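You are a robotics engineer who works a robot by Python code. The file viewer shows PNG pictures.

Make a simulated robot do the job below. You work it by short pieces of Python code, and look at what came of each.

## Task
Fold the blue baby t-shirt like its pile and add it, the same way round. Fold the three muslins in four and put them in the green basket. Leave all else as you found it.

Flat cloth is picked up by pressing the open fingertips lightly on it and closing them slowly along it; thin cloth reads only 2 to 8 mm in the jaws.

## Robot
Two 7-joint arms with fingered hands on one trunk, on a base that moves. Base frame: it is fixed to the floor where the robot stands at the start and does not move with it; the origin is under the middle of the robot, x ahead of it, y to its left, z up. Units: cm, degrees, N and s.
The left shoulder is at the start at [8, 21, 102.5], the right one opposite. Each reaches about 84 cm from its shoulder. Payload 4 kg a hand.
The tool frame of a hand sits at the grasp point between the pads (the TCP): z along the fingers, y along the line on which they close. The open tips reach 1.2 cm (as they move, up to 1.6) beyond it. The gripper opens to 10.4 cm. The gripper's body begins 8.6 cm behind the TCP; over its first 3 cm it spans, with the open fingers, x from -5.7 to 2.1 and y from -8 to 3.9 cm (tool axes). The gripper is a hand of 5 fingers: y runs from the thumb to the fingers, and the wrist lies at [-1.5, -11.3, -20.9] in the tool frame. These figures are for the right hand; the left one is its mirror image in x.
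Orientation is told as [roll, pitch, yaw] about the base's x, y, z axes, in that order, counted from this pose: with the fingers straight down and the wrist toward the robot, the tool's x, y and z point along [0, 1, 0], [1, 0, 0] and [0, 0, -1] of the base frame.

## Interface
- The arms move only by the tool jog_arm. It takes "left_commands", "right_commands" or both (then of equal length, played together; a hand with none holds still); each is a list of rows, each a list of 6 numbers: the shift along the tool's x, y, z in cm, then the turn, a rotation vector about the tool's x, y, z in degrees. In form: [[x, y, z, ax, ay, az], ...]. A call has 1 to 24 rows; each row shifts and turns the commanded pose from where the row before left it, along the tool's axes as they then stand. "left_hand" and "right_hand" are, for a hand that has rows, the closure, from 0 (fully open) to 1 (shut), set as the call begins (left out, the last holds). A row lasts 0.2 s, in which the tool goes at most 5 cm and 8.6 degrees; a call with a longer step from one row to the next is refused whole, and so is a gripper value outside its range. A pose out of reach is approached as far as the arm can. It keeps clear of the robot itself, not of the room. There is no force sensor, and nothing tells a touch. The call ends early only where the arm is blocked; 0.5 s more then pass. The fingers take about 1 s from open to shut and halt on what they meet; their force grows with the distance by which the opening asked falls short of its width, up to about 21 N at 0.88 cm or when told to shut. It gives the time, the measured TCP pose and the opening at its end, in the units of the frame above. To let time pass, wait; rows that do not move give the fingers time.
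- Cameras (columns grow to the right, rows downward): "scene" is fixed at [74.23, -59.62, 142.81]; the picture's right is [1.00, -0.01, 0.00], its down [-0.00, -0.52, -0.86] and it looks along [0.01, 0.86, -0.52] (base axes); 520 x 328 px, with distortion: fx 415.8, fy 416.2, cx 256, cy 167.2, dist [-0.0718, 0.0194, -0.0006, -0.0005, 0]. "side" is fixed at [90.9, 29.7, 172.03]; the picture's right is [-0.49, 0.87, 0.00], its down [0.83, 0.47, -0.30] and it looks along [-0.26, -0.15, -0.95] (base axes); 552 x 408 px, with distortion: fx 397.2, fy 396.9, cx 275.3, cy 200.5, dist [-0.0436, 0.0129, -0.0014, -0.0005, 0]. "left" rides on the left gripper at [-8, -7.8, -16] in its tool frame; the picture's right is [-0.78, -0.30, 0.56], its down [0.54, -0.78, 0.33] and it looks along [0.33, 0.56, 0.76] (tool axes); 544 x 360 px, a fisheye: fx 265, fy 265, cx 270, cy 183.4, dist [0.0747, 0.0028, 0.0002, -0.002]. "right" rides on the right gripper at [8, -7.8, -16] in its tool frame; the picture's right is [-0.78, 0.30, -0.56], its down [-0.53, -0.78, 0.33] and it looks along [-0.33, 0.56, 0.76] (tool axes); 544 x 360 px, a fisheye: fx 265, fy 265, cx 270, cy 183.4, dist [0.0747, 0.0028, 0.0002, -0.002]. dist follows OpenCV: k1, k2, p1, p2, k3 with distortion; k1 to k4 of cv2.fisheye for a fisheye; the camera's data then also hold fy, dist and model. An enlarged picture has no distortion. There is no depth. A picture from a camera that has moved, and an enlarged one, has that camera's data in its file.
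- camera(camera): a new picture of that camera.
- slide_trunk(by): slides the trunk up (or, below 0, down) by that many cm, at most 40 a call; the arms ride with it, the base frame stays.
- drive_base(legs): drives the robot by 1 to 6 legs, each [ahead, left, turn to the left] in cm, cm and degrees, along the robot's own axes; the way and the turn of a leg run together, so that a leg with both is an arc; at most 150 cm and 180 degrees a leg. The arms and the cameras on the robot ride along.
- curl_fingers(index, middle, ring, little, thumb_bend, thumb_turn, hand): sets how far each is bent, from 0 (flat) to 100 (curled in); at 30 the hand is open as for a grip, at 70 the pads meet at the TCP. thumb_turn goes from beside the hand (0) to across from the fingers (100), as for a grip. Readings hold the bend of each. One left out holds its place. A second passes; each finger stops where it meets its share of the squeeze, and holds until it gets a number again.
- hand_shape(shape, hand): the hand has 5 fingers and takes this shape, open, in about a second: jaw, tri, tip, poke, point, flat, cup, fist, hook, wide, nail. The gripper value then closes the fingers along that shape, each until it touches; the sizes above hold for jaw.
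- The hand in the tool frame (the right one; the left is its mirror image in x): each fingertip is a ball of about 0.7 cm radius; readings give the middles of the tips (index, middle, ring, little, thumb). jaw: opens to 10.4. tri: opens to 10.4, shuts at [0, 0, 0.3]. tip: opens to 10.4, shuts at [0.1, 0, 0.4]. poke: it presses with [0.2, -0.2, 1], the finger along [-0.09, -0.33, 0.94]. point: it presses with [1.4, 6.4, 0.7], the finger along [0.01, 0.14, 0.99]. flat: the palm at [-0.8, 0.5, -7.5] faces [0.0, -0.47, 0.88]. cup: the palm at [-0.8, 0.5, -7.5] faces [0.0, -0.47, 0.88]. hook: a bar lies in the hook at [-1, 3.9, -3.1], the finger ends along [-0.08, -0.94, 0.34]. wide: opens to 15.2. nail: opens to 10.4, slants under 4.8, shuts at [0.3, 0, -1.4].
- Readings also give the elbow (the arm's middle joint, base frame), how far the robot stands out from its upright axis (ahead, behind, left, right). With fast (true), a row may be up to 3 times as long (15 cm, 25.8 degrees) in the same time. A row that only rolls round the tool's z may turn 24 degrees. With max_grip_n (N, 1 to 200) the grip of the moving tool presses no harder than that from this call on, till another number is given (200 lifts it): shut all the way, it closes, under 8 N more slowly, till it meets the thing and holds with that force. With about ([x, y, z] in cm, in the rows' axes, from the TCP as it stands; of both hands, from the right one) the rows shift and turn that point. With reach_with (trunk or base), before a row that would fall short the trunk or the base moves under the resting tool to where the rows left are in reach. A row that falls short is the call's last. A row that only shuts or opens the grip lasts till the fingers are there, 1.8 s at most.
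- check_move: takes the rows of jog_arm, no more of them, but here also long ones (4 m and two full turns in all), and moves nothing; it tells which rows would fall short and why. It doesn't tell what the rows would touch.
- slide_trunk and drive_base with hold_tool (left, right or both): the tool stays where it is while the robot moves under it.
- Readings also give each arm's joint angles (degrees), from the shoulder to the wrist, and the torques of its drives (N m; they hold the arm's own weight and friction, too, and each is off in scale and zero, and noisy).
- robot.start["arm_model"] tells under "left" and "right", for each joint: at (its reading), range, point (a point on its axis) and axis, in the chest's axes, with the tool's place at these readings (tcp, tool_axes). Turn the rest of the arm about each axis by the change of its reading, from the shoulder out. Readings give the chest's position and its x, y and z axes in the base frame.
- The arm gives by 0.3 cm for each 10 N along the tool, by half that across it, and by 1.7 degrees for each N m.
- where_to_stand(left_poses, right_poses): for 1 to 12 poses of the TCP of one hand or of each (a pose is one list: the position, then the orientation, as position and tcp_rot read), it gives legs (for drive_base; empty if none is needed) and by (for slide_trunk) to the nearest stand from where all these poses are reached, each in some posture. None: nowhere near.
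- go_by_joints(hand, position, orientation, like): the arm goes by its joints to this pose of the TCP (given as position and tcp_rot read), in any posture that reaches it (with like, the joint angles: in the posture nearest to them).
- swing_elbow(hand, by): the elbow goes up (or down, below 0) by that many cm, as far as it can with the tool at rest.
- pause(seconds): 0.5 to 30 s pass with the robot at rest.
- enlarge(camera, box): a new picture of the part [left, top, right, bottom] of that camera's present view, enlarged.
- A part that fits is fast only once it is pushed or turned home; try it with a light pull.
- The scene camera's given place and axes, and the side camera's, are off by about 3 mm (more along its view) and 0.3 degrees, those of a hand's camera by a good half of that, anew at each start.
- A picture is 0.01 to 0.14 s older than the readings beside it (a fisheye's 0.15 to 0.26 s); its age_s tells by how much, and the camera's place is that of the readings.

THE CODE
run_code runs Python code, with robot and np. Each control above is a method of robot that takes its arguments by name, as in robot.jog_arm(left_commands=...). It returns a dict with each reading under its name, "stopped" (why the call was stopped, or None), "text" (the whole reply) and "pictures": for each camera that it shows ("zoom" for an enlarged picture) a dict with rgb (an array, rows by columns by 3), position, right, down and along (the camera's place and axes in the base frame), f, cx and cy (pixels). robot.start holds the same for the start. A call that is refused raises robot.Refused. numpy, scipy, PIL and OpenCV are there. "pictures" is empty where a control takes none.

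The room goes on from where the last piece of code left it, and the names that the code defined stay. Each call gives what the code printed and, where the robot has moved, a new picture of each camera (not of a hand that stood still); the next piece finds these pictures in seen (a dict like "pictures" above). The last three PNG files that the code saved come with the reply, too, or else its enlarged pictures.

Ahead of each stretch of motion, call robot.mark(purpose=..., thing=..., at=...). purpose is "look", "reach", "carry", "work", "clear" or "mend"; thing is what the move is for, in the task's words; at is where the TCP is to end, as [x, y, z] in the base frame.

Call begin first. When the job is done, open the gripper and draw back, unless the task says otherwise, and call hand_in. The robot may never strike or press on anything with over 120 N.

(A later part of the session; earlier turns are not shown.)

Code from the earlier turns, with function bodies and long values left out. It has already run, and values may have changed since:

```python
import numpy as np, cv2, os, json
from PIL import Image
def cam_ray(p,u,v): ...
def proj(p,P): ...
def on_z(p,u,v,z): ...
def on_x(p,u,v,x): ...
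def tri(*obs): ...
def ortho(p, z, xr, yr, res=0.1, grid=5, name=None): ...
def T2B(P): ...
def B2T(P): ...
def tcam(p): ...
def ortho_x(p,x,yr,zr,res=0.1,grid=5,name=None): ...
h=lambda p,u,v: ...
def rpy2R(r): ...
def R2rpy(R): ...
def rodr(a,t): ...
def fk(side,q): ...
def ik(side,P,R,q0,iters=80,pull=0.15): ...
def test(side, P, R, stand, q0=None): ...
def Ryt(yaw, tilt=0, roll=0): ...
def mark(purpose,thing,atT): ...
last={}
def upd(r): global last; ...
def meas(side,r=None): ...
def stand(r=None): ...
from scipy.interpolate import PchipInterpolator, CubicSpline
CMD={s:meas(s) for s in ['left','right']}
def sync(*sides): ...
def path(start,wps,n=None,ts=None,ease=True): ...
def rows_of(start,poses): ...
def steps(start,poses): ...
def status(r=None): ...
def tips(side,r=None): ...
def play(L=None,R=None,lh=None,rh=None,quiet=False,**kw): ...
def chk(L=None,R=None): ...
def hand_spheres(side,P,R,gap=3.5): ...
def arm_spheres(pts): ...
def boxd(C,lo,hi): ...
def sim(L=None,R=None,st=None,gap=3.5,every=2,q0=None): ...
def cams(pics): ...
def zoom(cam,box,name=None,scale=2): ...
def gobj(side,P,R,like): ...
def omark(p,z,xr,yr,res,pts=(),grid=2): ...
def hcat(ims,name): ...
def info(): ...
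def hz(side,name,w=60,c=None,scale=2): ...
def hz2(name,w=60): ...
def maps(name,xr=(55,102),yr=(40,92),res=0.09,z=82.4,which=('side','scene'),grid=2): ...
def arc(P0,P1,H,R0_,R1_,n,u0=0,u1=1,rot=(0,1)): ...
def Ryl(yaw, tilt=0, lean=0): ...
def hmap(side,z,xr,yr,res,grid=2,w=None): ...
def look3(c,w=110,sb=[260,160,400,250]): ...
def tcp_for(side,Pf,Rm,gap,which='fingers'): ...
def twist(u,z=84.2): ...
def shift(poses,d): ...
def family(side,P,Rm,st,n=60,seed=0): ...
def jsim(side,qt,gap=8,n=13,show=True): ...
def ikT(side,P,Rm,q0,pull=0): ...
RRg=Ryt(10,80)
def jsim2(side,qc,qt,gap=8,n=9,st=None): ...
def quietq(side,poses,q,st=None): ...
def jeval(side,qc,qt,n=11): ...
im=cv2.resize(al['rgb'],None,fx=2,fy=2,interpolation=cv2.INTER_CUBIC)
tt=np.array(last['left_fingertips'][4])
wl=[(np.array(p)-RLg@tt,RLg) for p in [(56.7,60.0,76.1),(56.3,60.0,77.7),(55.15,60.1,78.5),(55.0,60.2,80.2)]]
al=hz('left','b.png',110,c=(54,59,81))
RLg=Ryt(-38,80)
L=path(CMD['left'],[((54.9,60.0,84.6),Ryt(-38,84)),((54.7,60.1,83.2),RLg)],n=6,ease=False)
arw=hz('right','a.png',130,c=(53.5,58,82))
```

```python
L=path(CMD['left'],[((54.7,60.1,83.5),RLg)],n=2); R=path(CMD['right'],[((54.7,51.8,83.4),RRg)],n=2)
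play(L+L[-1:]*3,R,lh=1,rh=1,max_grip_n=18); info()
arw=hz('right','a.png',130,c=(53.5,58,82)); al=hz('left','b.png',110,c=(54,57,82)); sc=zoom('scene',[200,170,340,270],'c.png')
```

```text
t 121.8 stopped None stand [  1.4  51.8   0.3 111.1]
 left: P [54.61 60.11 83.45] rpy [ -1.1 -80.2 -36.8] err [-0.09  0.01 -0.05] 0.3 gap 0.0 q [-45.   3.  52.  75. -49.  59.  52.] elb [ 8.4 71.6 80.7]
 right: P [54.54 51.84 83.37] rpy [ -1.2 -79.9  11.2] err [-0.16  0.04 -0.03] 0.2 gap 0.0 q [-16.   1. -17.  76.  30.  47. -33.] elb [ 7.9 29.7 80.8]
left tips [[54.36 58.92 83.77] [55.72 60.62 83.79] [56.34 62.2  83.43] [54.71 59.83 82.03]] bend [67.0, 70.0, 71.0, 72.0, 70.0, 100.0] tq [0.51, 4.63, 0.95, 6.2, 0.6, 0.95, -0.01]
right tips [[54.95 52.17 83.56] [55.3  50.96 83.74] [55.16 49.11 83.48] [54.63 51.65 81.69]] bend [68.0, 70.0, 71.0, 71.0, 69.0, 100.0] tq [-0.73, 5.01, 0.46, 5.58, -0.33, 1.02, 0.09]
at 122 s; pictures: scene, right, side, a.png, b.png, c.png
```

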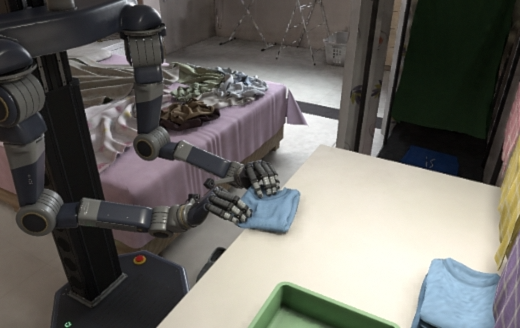

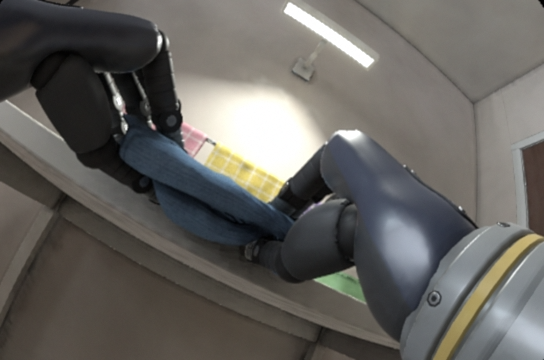

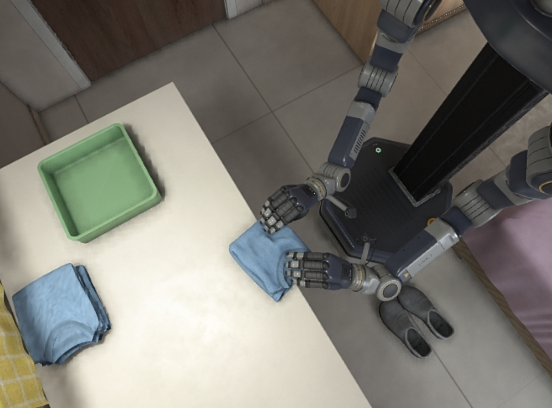

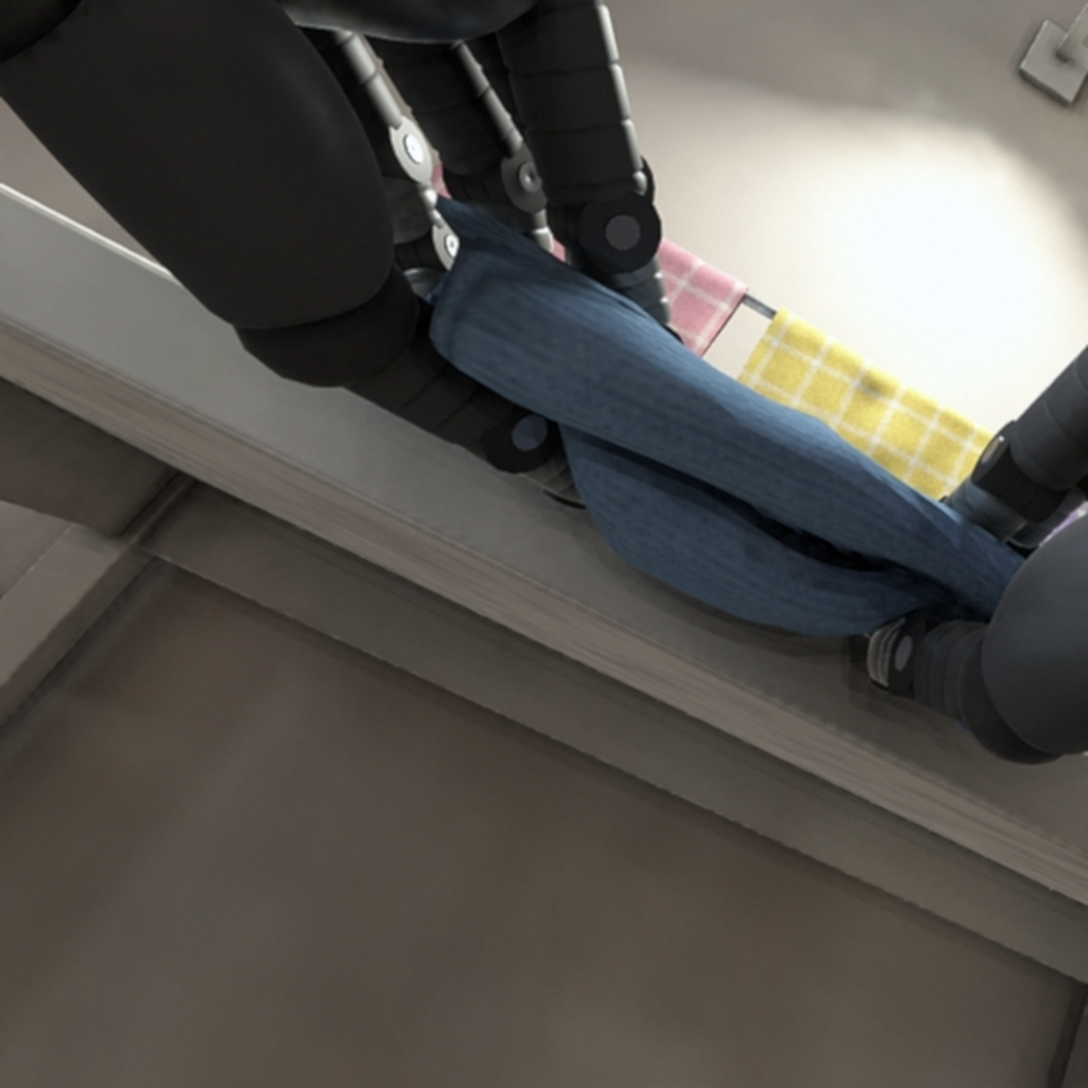

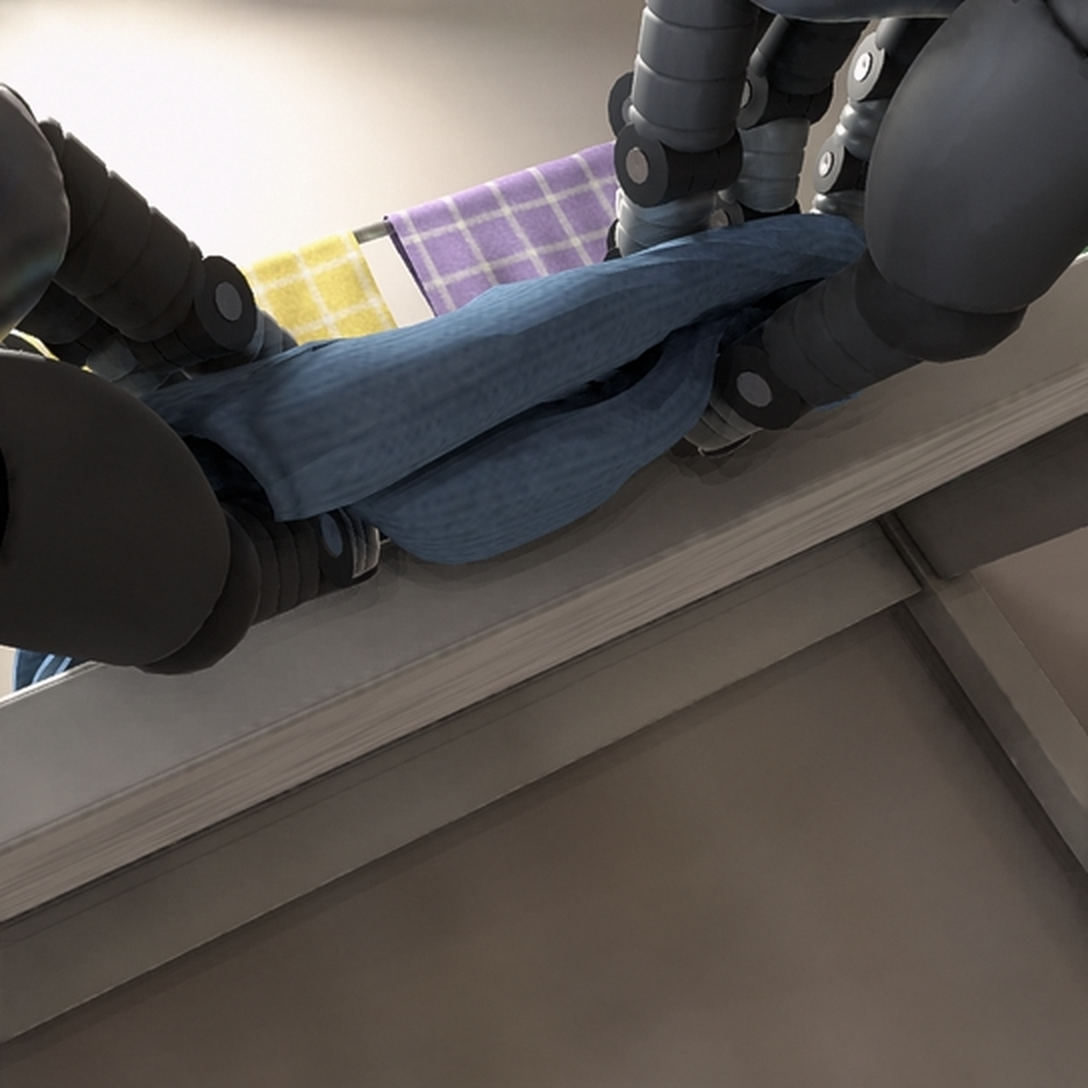

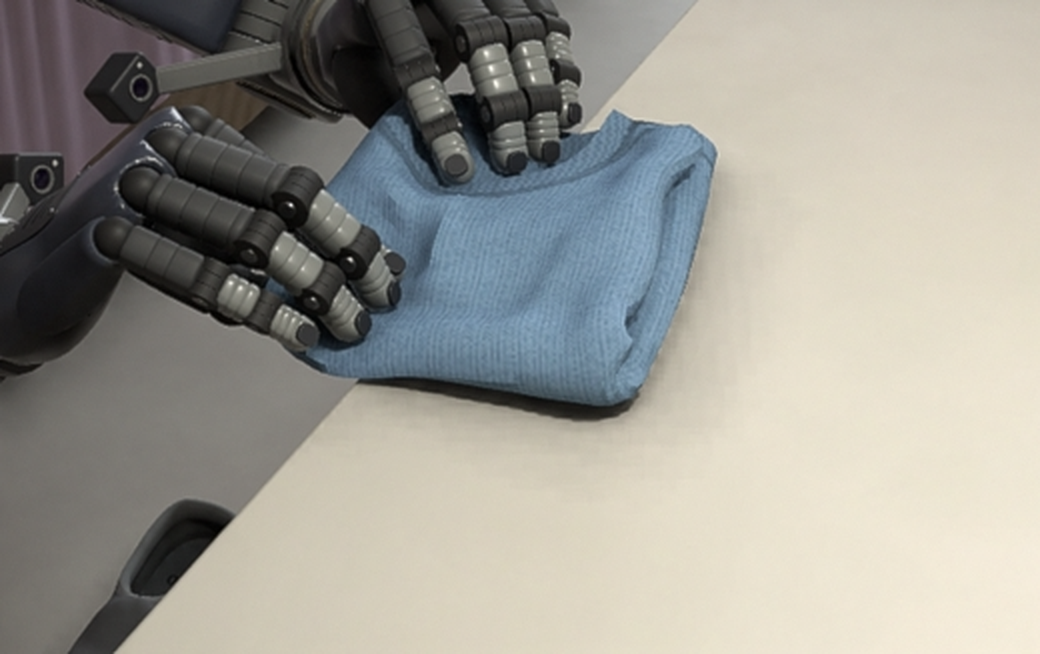

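```python
z=zoom('side',[215,205,325,315]); Image.fromarray(omark(z,83.2,(46,70),(44,70),0.04,list(tips('left'))+list(tips('right')))).save('c.png')
mark('carry','blue baby t-shirt',(99,45,90))
r=upd(robot.slide_trunk(by=15)); sync(); status()
arw=hz('right','a.png',140,c=(56,57,93)); sc=zoom('scene',[190,100,340,240],'b.png')
```

```text
t 124.3 stopped None stand [  1.6  51.9   0.3 126.1]
 left: P [54.84 60.03 98.48] rpy [ -1.4 -80.2 -36.5] err [0. 0. 0.] 0.0 gap 0.0 q [-47.   3.  54.  74. -49.  60.  53.] elb [ 8.3 71.4 96. ]
 right: P [54.76 51.82 98.24] rpy [ -0.9 -79.9  11.1] err [0. 0. 0.] 0.0 gap 0.0 q [-13.   1. -20.  76.  30.  47. -33.] elb [ 7.9 29.8 96. ]
at 125 s; pictures: scene, right, left, side, c.png, a.png, b.png
```

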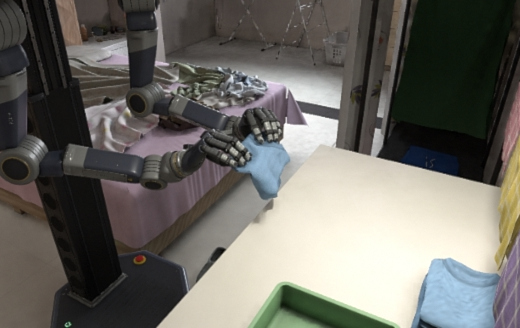

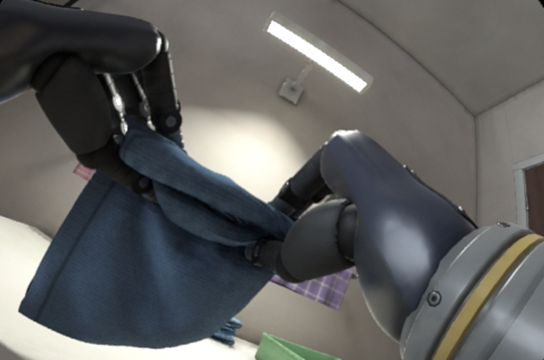

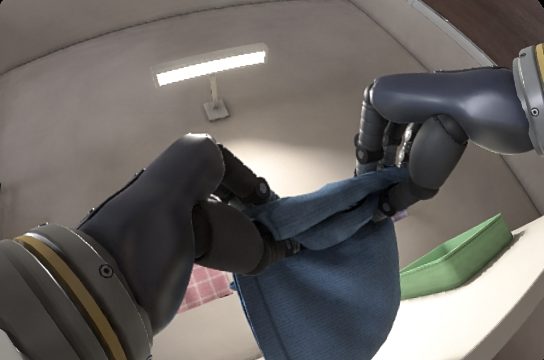

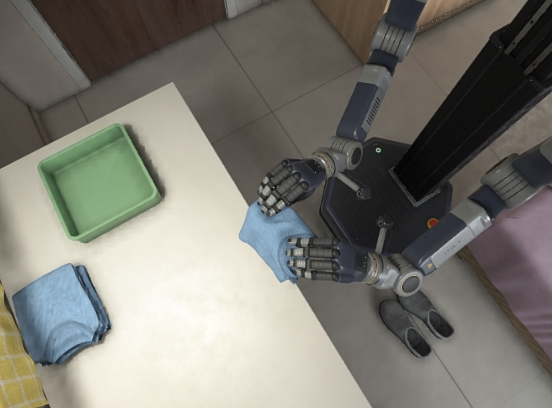

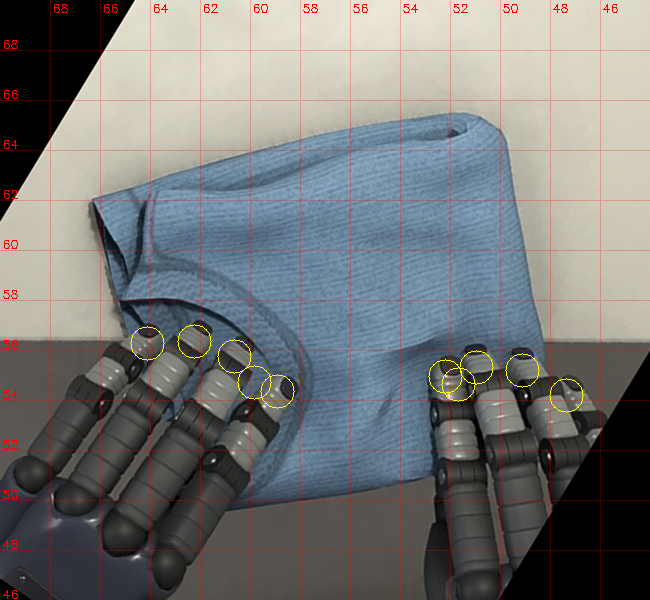

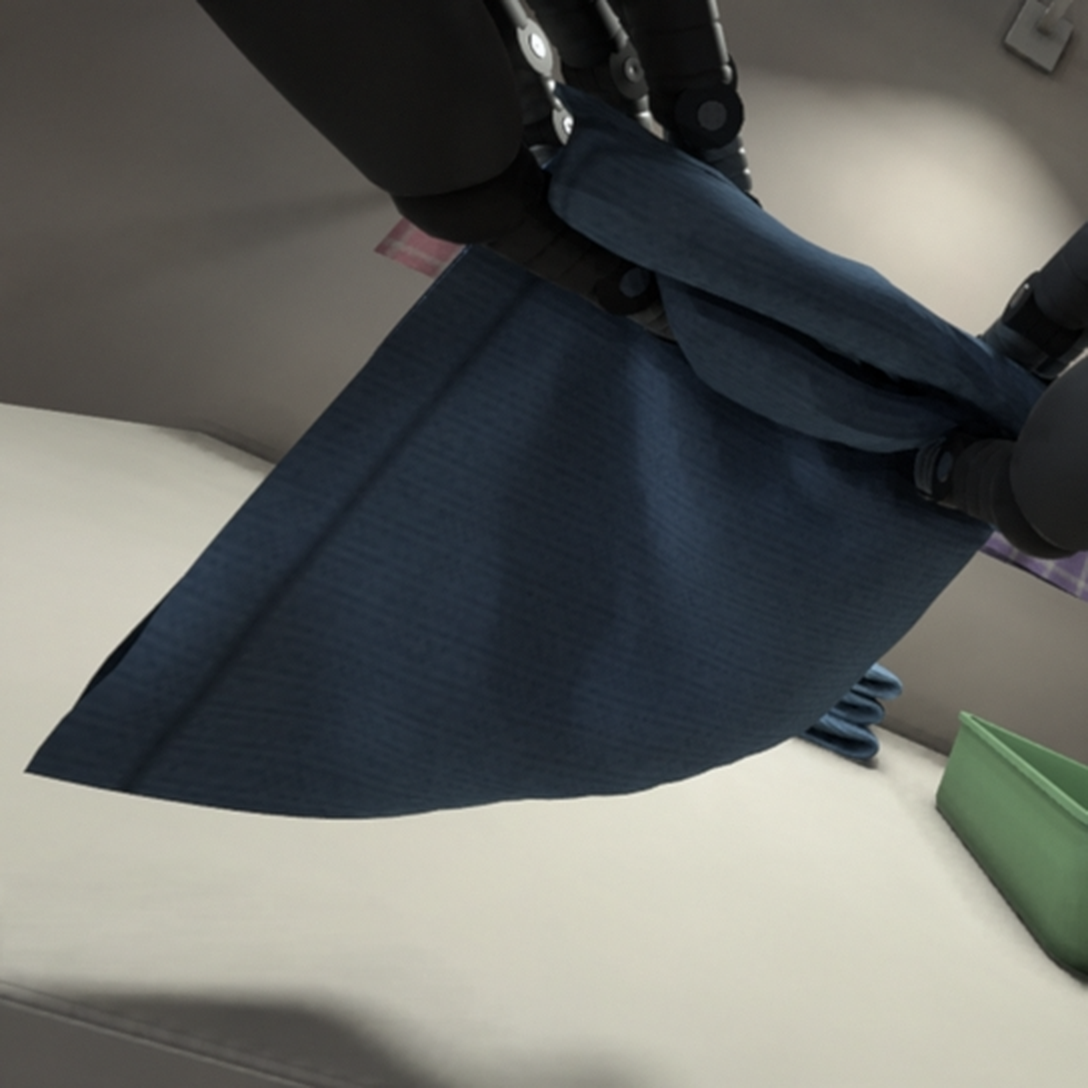

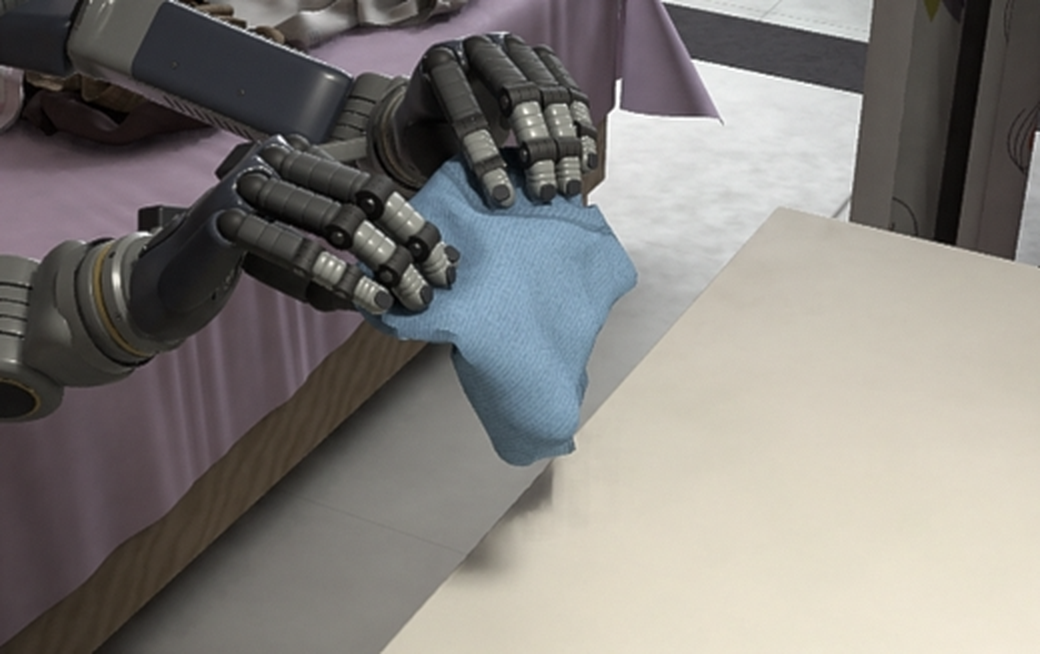

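```python
z=zoom('side',[225,190,325,295],'a.png'); al=hz('left','b.png',150,c=(57,57,92))
im=cv2.resize(sc['rgb'],None,fx=2,fy=2,interpolation=cv2.INTER_CUBIC)
for (u,v) in [(25,772),(340,818),(620,795),(800,735)]:
    for x,col in zip((55,57,59),[(255,0,0),(0,255,0),(255,255,0)]):
        P=on_x(arw,u/2,v/2,x); uv=proj(sc,P)[0]*2; cv2.circle(im,(int(uv[0]),int(uv[1])),4,col,-1)
    print([on_x(arw,u/2,v/2,x) for x in (55,57,59)])
Image.fromarray(im).save('c.png')
```

```text
[array([55. , 64.4, 85.3]), array([57. , 65.2, 84.4]), array([59. , 66. , 83.5])]
[array([55. , 59.7, 86. ]), array([57. , 60. , 85.2]), array([59. , 60.3, 84.4])]
[array([55. , 55.3, 87.8]), array([57. , 55.2, 87.2]), array([59. , 55. , 86.6])]
[array([55. , 52.4, 90. ]), array([57. , 51.9, 89.6]), array([59. , 51.4, 89.3])]
at 126 s; pictures: a.png, b.png, c.png
```

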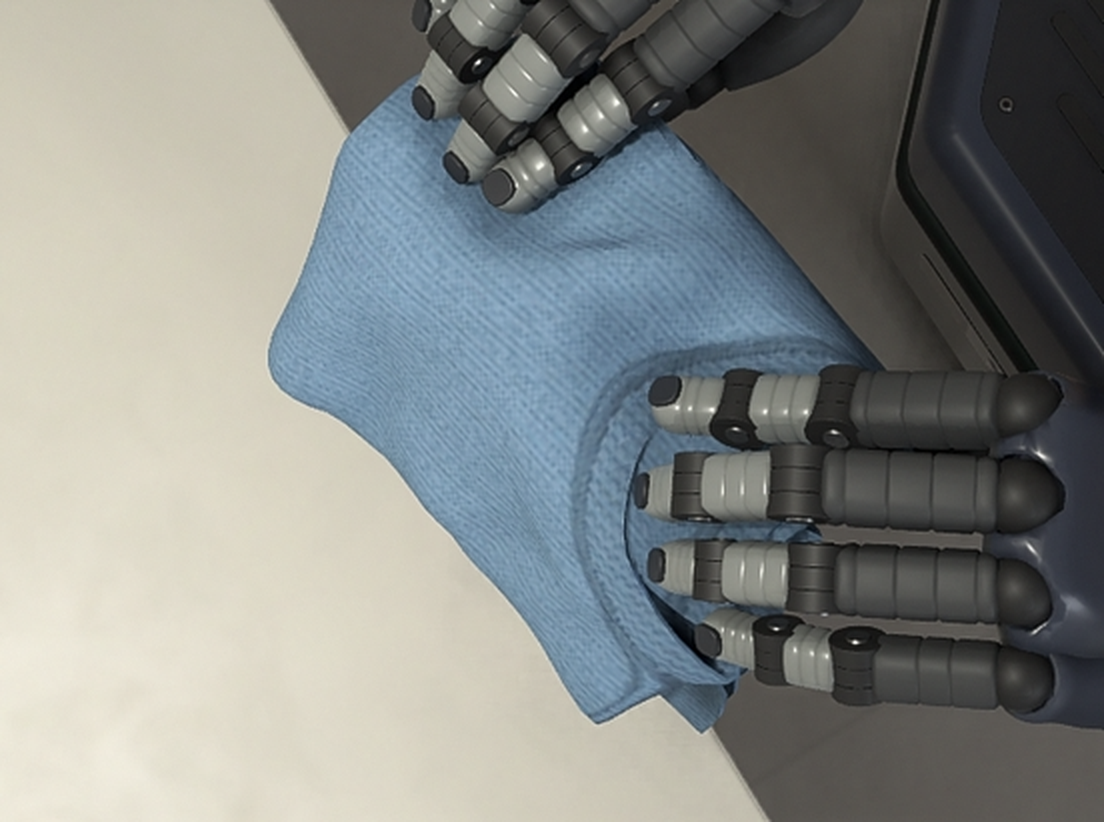

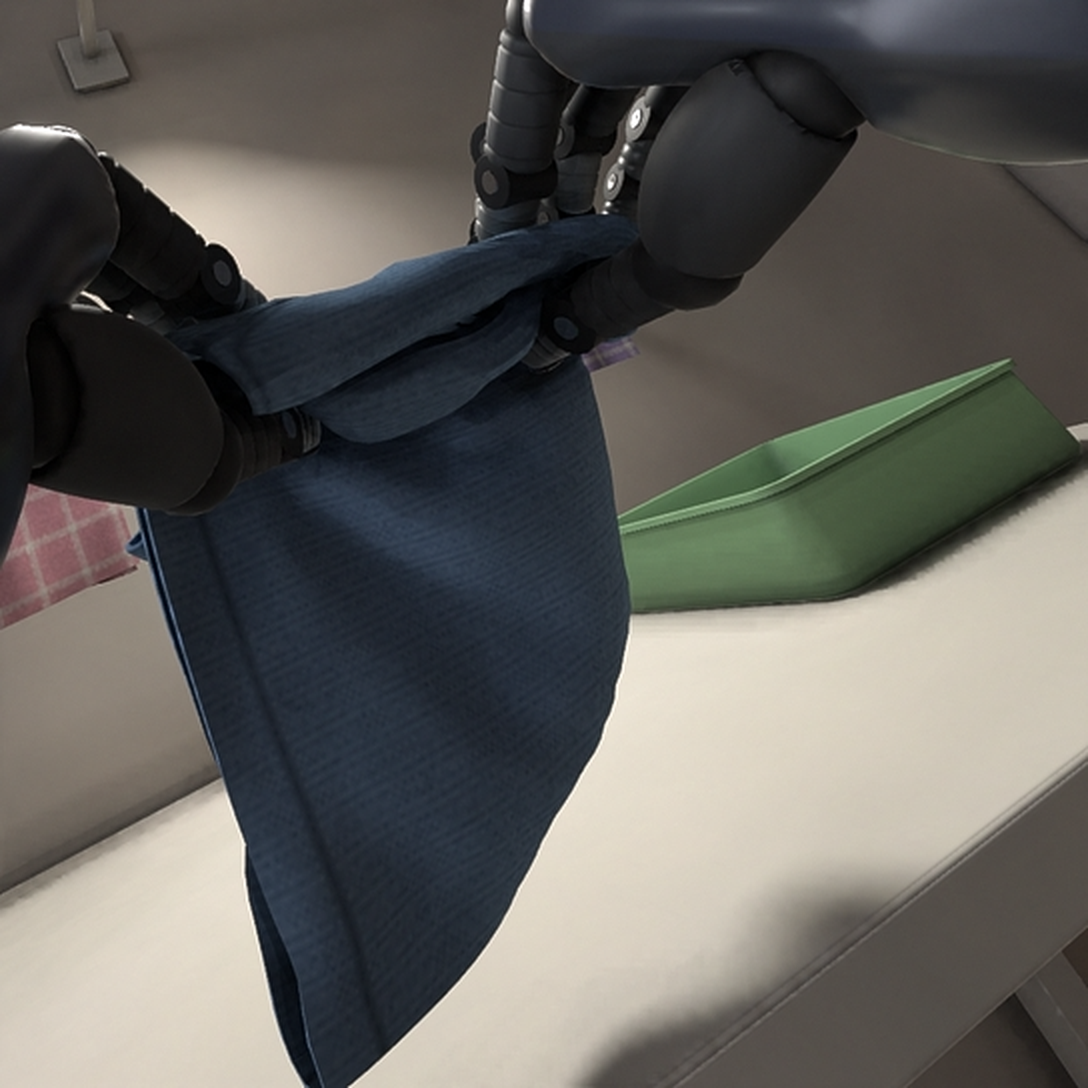

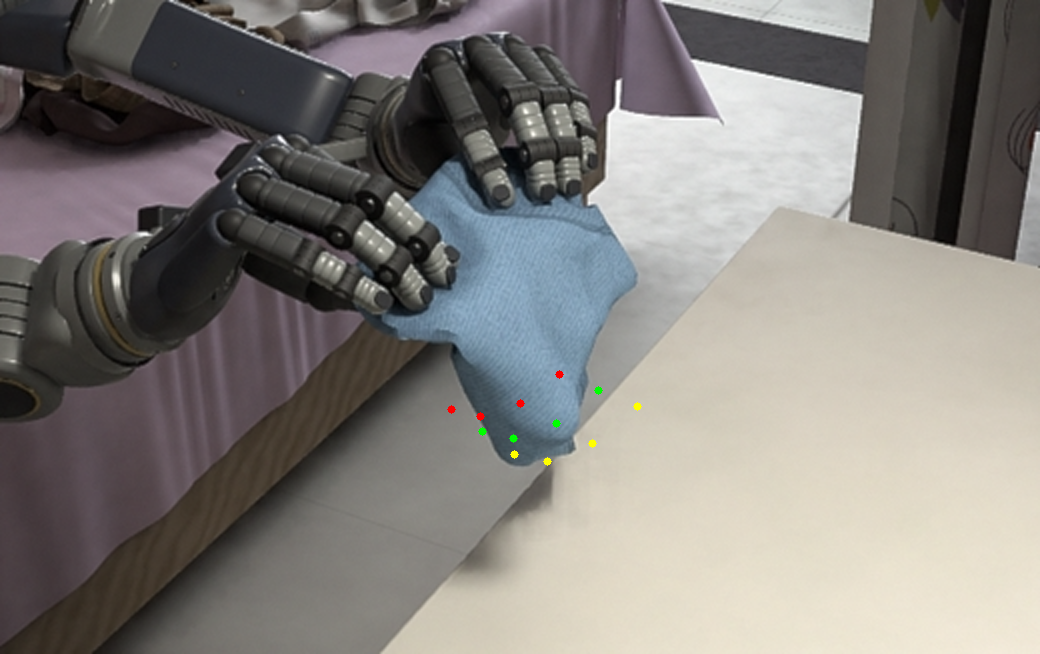

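```python
al2=hz('left','a.png',130,c=(57,62,89)); 
print('shoulder far',tri(h(z,597,722),h(sc,637,280)))
print('fold far',tri(h(z,272,365),h(sc,560,448)),tri(h(z,272,365),h(sc,520,462)))
print('hem far?',tri(h(z,705,733),h(arw,25,772)))
print('neck far',tri(h(z,735,680),h(sc,595,205)))
p=tcam(robot.camera(camera='right')['pictures']['right']); zz=zoom('right',[0,100,300,360],'b.png')
```

```text
shoulder far (array([59.6, 63.9, 92.8]), [0.07, 0.07])
fold far (array([61.9, 51.1, 90.8]), [0.25, 0.25]) (array([61. , 50.5, 89.9]), [1.12, 1.12])
hem far? (array([56.7, 65.1, 84.5]), [0.03, 0.03])
neck far (array([56.5, 65. , 95.8]), [0.01, 0.01])
at 126 s; pictures: a.png, b.png
```

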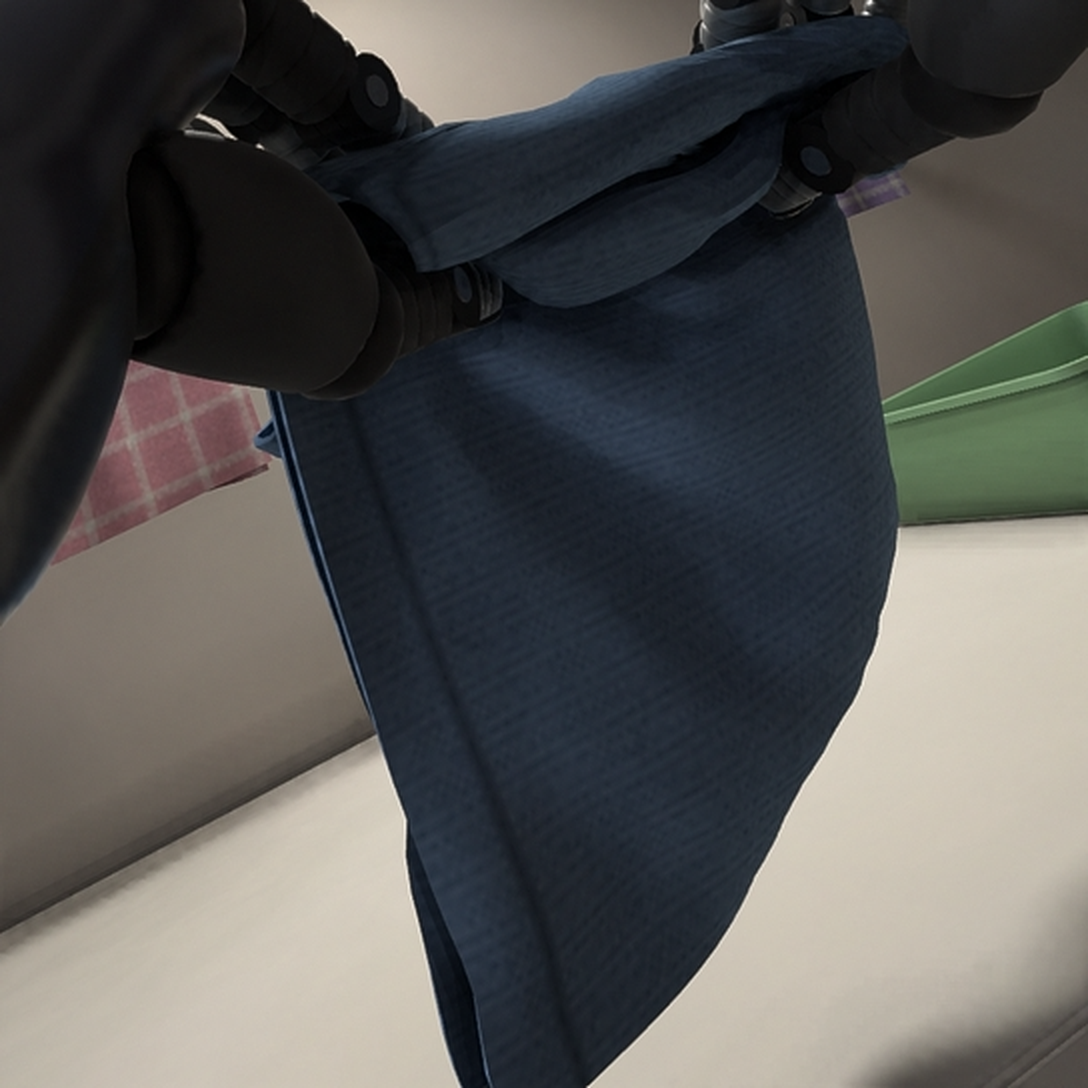

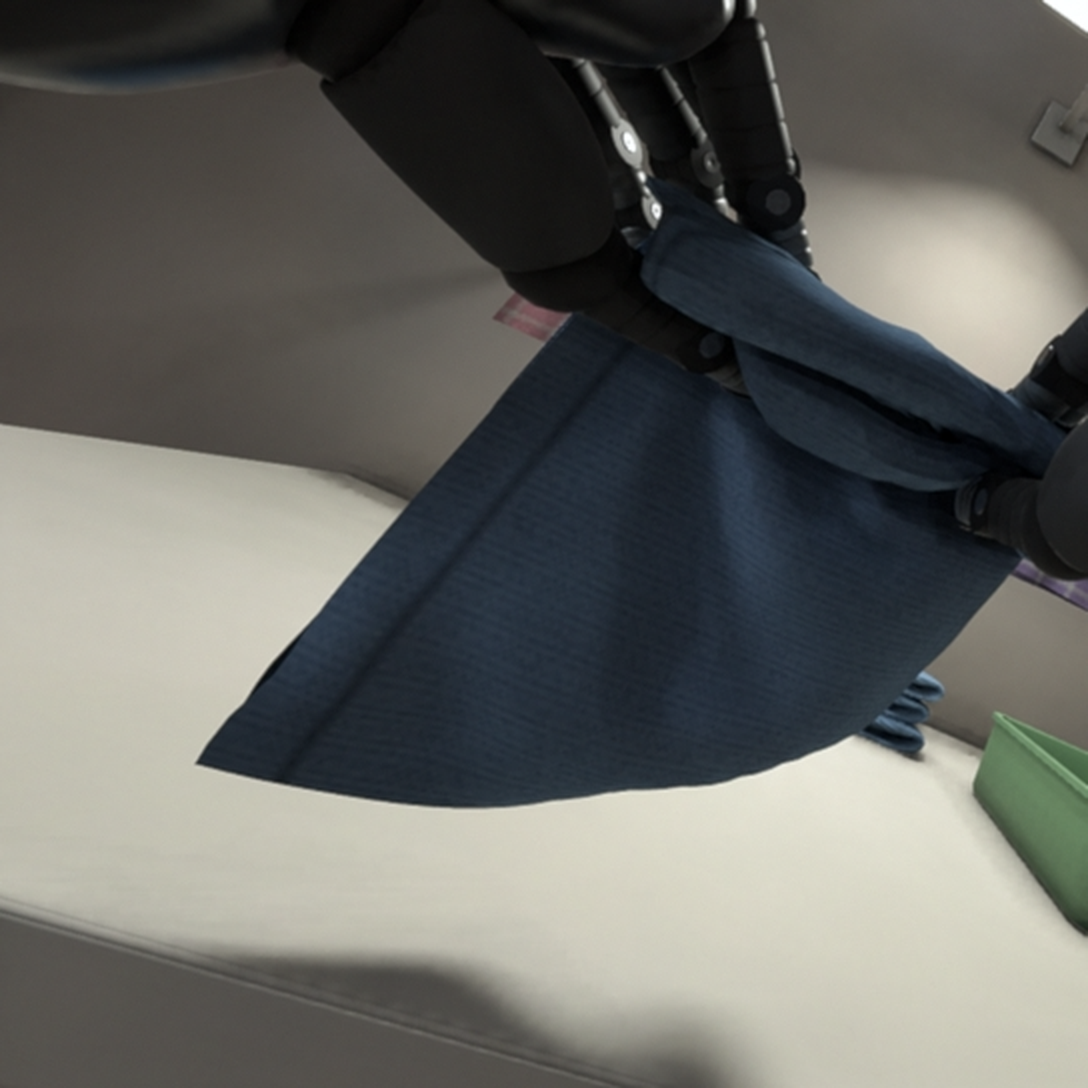

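```python
def boost(im,g=0.55): return (255*(im/255.)**g).astype(np.uint8)
zc=hz('right',None,45,c=(56.7,63,86.5)); p=tcam(robot.camera(camera='left')['pictures']['left']); print(proj(p,(56.7,65.1,84.5)))
zl=zoom('left',[220,280,340,360]); hcat([boost(zc['rgb']),boost(zl['rgb'])],'a.png')
s2=zoom('scene',[245,160,295,205],'b.png'); z2=zoom('side',[265,255,305,290],'c.png')
```

```text
[[285.5 438.4]]
at 126 s; pictures: a.png, b.png, c.png
```

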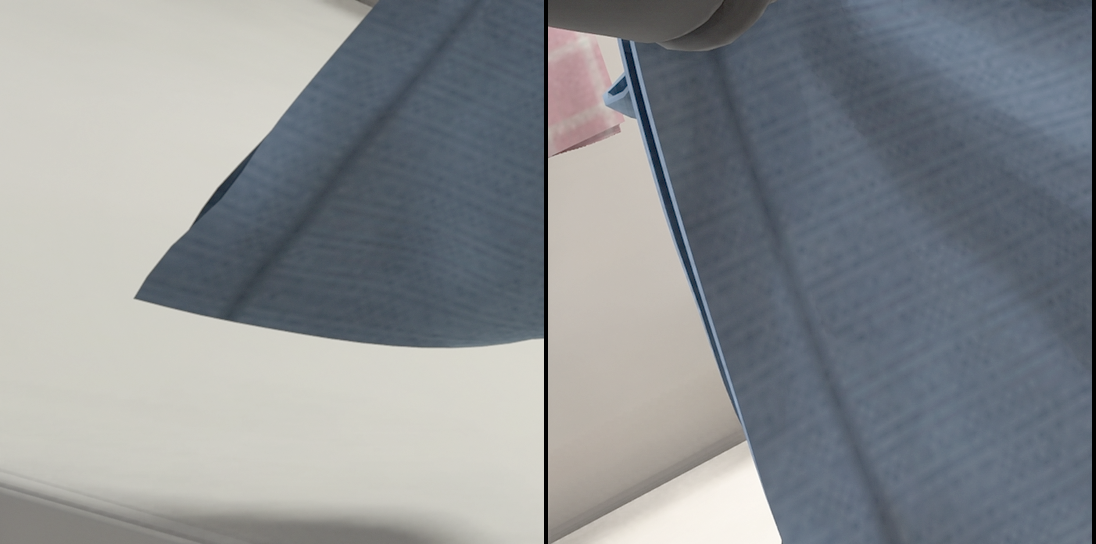

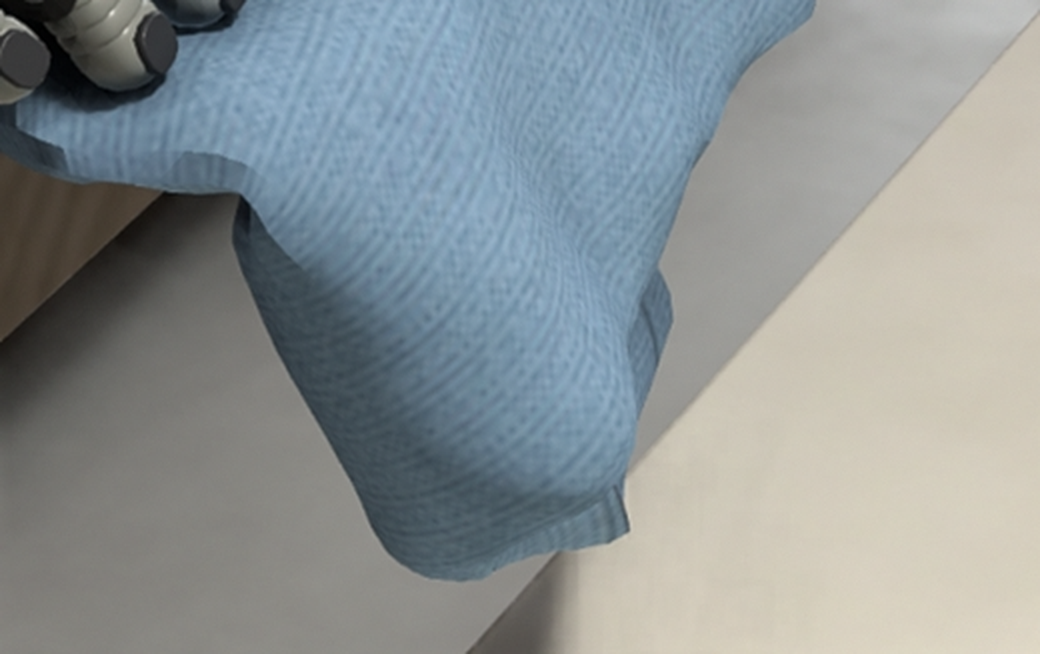

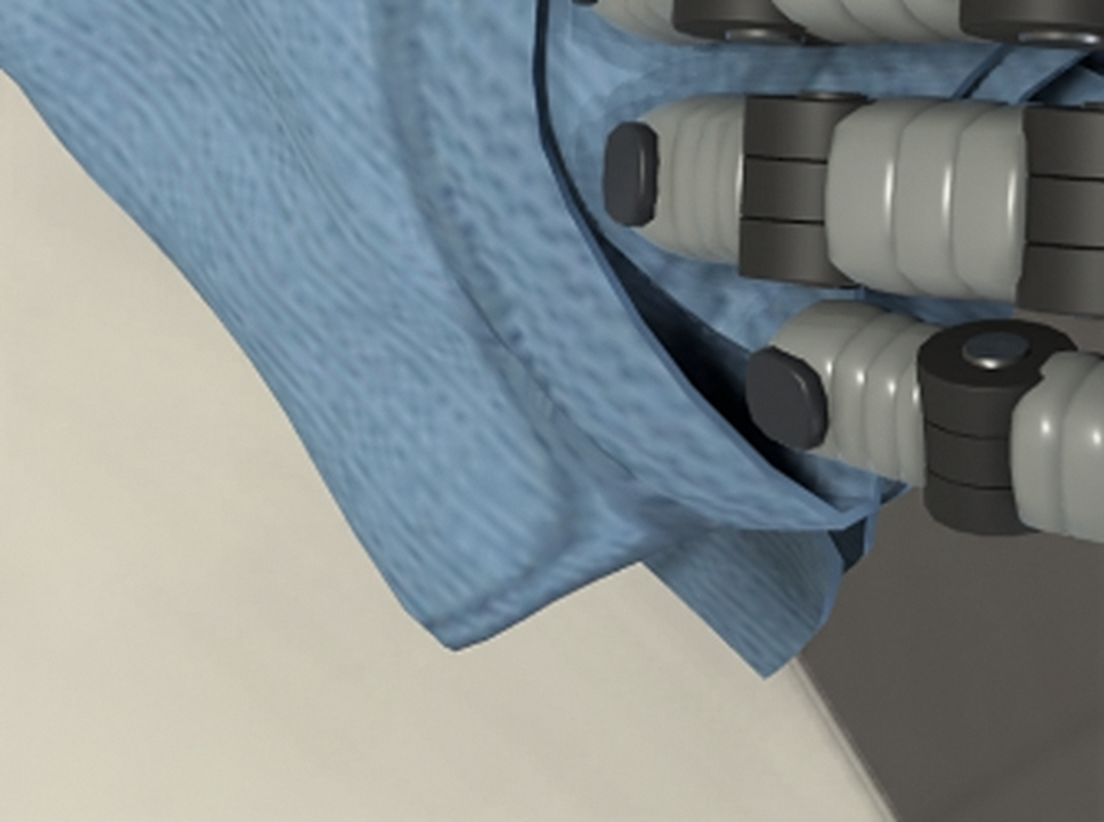

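```python
def ride(pose,st0,st1):
    R_=rodr([0,0,1],np.radians(st1[2]-st0[2])); P,Rm=pose
    return R_@(P-np.array([st0[0],st0[1],st0[3]]))+np.array([st1[0],st1[1],st1[3]]), R_@Rm
st0=stand(); S2=(30,44,40,st0[3])
sL,sR=ride(CMD['left'],st0,S2),ride(CMD['right'],st0,S2); print(sL[0],sR[0])
def drape1(sL,sR):
    eL,eR=np.array([64.8,72.0,85.2]),np.array([72.9,70.4,85.2])
    L=path(sL,[(eL+[0,12,12.6],Ryt(42.5,76)),(eL+[0,5,6],Ryt(42.5,62)),(eL,Ryt(42.5,50))],n=18,ts=[0.42,0.72,1])
    R=path(sR,[(eR+[0,12,12.6],Ryt(90.5,76)),(eR+[0,5,6],Ryt(90.5,62)),(eR,Ryt(90.5,50))],n=18,ts=[0.42,0.72,1])
    return L,R
L,R=drape1(sL,sR); print(steps(sL,L),steps(sR,R))
print([round(np.linalg.norm(l[0]-r[0]),1) for l,r in zip(L,R)])
q=sim(L,R,st=S2,gap=0.5,every=1)
for s_,pl in (('left',L),('right',R)):
    Q,mg,e=quietq(s_,pl,np.array(last[s_+'_joint angles']),S2); print(Q[::4].round(0))
```

```text
[65.8 84.3 98.5] [71.  77.9 98.2]
(np.float64(2.88), np.float64(6.55)) (np.float64(2.92), np.float64(6.53))
[np.float64(7.8), np.float64(7.5), np.float64(7.4), np.float64(7.5), np.float64(7.7), np.float64(8.0), np.float64(8.2), np.float64(8.3), np.float64(8.2), np.float64(8.2), np.float64(8.3), np.float64(8.3), np.float64(8.3), np.float64(8.3), np.float64(8.3), np.float64(8.3), np.float64(8.3), np.float64(8.3)]
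{'left table': (1.9, 17), 'right table': (1.9, 17), 'right basket': (5.6, 17), 'arms': (1.6, 2)} {'left': array([-45.,  -4., -12.,  78.,  83.,  60., -73.]), 'right': array([ 37.,   3., -29.,  72., -83.,  60.,  74.])}
[[-50.   1.  53.  76. -43.  55.  47.]
 [-49.  -9.  31.  84.   7.  39.  -2.]
 [-41.  -7.   8.  85.  50.  47. -51.]
 [-45.  -7.  -4.  82.  70.  55. -67.]
 [-46.  -5.  -9.  78.  82.  59. -72.]]
[[-12.   2. -20.  74.  25.  44. -27.]
 [ -0.   8. -21.  69. -15.  39.  19.]
 [ 15.  16. -29.  63. -44.  50.  54.]
 [ 31.   7. -30.  70. -68.  56.  68.]
 [ 36.   3. -29.  72. -81.  59.  73.]]
at 126 s; pictures: none, as the robot has not moved
```

```python
def drive_to(a,b,hd,**kw):
    st=stand(); phi=np.radians(hd-st[2]); d=rodr([0,0,1],-np.radians(st[2]))[:2,:2]@np.array([a-st[0],b-st[1]])
    leg=rodr([0,0,1],-phi/2)[:2,:2]@d/np.sinc(phi/2/np.pi)
    r=upd(robot.drive_base(legs=[[float(leg[0]),float(leg[1]),float(np.degrees(phi))]],**kw))
    if r['stopped']: print('STOPPED',r['stopped'])
    return r
mark('mend','blue baby t-shirt',(68.8,71.2,85.2))
drive_to(30,44,40); upd(robot.pause(seconds=0.5)); sync(); status()
def rigid(sL,sR,mids,dyaws,dtilts,n,ts):
    m0=(sL[0]+sR[0])/2; ts=np.r_[0,ts]; u=np.arange(1,n+1)/n; u=0.5*u+0.5*(0.5-0.5*np.cos(np.pi*u))
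    M=PchipInterpolator(ts,np.r_[[m0],mids],axis=0)(u); Y=PchipInterpolator(ts,np.r_[0,dyaws])(u); T=PchipInterpolator(ts,np.r_[0,dtilts])(u)
    out=[[],[]]
    for m,y,t in zip(M,Y,T):
        Rz=rodr([0,0,1],np.radians(y))
        for k,s_ in enumerate((sL,sR)): out[k].append((m+Rz@(s_[0]-m0),Rz@s_[1]@rodr([1,0,0],np.radians(-t))))
    return out
L,R=rigid(CMD['left'],CMD['right'],[(68.8,83,97.9),(68.8,76,91.3),(68.8,71.2,85.4)],[39.5,39.5,39.5],[-4,-18,-30],18,[0.42,0.72,1])
print(R2rpy(L[-1][1]),R2rpy(Ryt(42.5,50)),L[-1][0],R[-1][0]); sim(L,R,gap=0.5); chk(L,R)
```

```text
t 129.2 stopped None stand [ 29.8  44.3  40.4 126.1]
 left: P [65.24 85.02 98.42] rpy [ -1.1 -80.1   3.3] err [0. 0. 0.] 0.0 gap 0.0 q [-47.   3.  54.  75. -49.  60.  53.] elb [22.1 63.6 95.9]
 right: P [70.53 78.53 98.3 ] rpy [ -1.  -80.   51.1] err [0. 0. 0.] 0.0 gap 0.0 q [-13.   1. -20.  76.  30.  47. -33.] elb [48.7 31.7 96. ]
[ -0.3 -50.1  41.9] [ -0.  -50.   42.5] [64.7 72.  85.5] [72.9 70.4 85.3]
{'left table': (2.1, 17), 'right table': (2.0, 17), 'right basket': (6.1, 17), 'arms': (2.4, 0)} {'left': array([-49.,  -4.,  -8.,  78.,  83.,  59., -73.]), 'right': array([ 29.,   2., -18.,  73., -84.,  60.,  74.])}
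every row is in reach
left fingertips at the last pose, as now bent (base frame): [[92.4, 30.3, 85.5], [91.9, 32.4, 85.5], [91.0, 33.8, 85.4], [89.8, 35.1, 86.4], [91.1, 31.0, 84.2]]
right fingertips at the last pose, as now bent (base frame): [[98.0, 26.5, 85.4], [99.2, 25.9, 85.4], [100.4, 24.6, 85.4], [101.3, 23.1, 86.4], [97.6, 25.3, 83.9]]
at 129 s; pictures: scene, right, left, side
```

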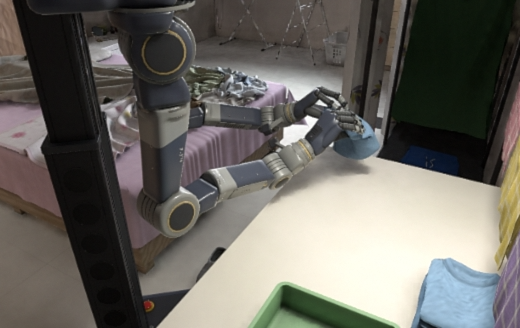

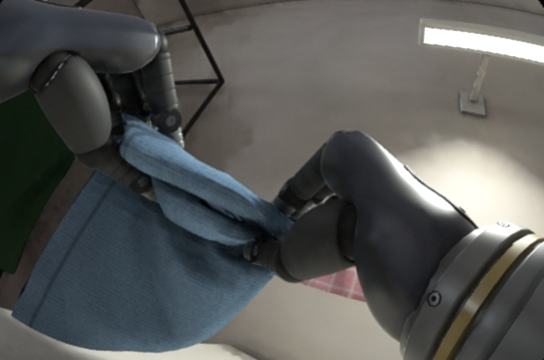

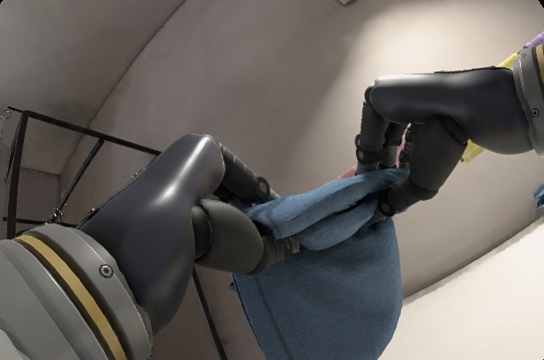

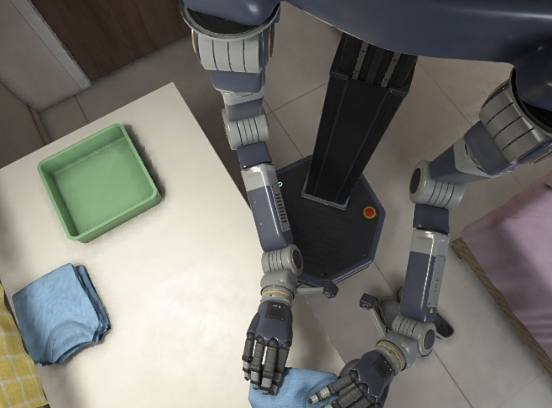

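```python
L,R=rigid(CMD['left'],CMD['right'],[(70,82,97.9),(70,74.5,91.0),(70,69,85.4)],[39.5,39.5,39.5],[-4,-18,-30],18,[0.42,0.72,1])
sim(L,R,gap=0.5); chk(L,R)
play(L,R)
z=zoom('side',[200,300,320,408],'a.png'); sc=zoom('scene',[270,140,400,230],'b.png')
Image.fromarray(omark(z,83.0,(54,84),(60,90),0.04,list(tips('left'))+list(tips('right')))).save('c.png')
```

```text
{'left table': (2.1, 17), 'right table': (2.0, 17), 'right basket': (4.5, 17), 'arms': (2.4, 0)} {'left': array([-54.,  -1.,  -7.,  75.,  86.,  63., -74.]), 'right': array([ 30.,   2., -14.,  73., -86.,  65.,  74.])}
every row is in reach
left fingertips at the last pose, as now bent (base frame): [[92.3, 27.7, 85.5], [91.9, 29.9, 85.5], [91.0, 31.3, 85.5], [89.7, 32.6, 86.4], [91.1, 28.5, 84.2]]
right fingertips at the last pose, as now bent (base frame): [[98.0, 24.0, 85.4], [99.1, 23.4, 85.4], [100.4, 22.1, 85.4], [101.3, 20.6, 86.4], [97.5, 22.7, 83.9]]
t 133.3 stopped None stand [ 29.7  44.4  40.4 126. ]
 left: P [65.95 69.6  85.5 ] rpy [ -0.2 -50.1  42. ] err [ 0.05 -0.23  0.04] 0.1 gap 0.0 q [-55.  -0.  -7.  75.  86.  64. -74.] elb [19.9 66.1 96. ]
 right: P [73.95 68.04 85.51] rpy [ -0.6 -50.2  90.1] err [-0.16 -0.13  0.17] 0.3 gap 0.0 q [ 29.   2. -13.  73. -86.  66.  74.] elb [48.3 32.4 96. ]
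at 133 s; pictures: scene, right, left, side, a.png, b.png, c.png
```

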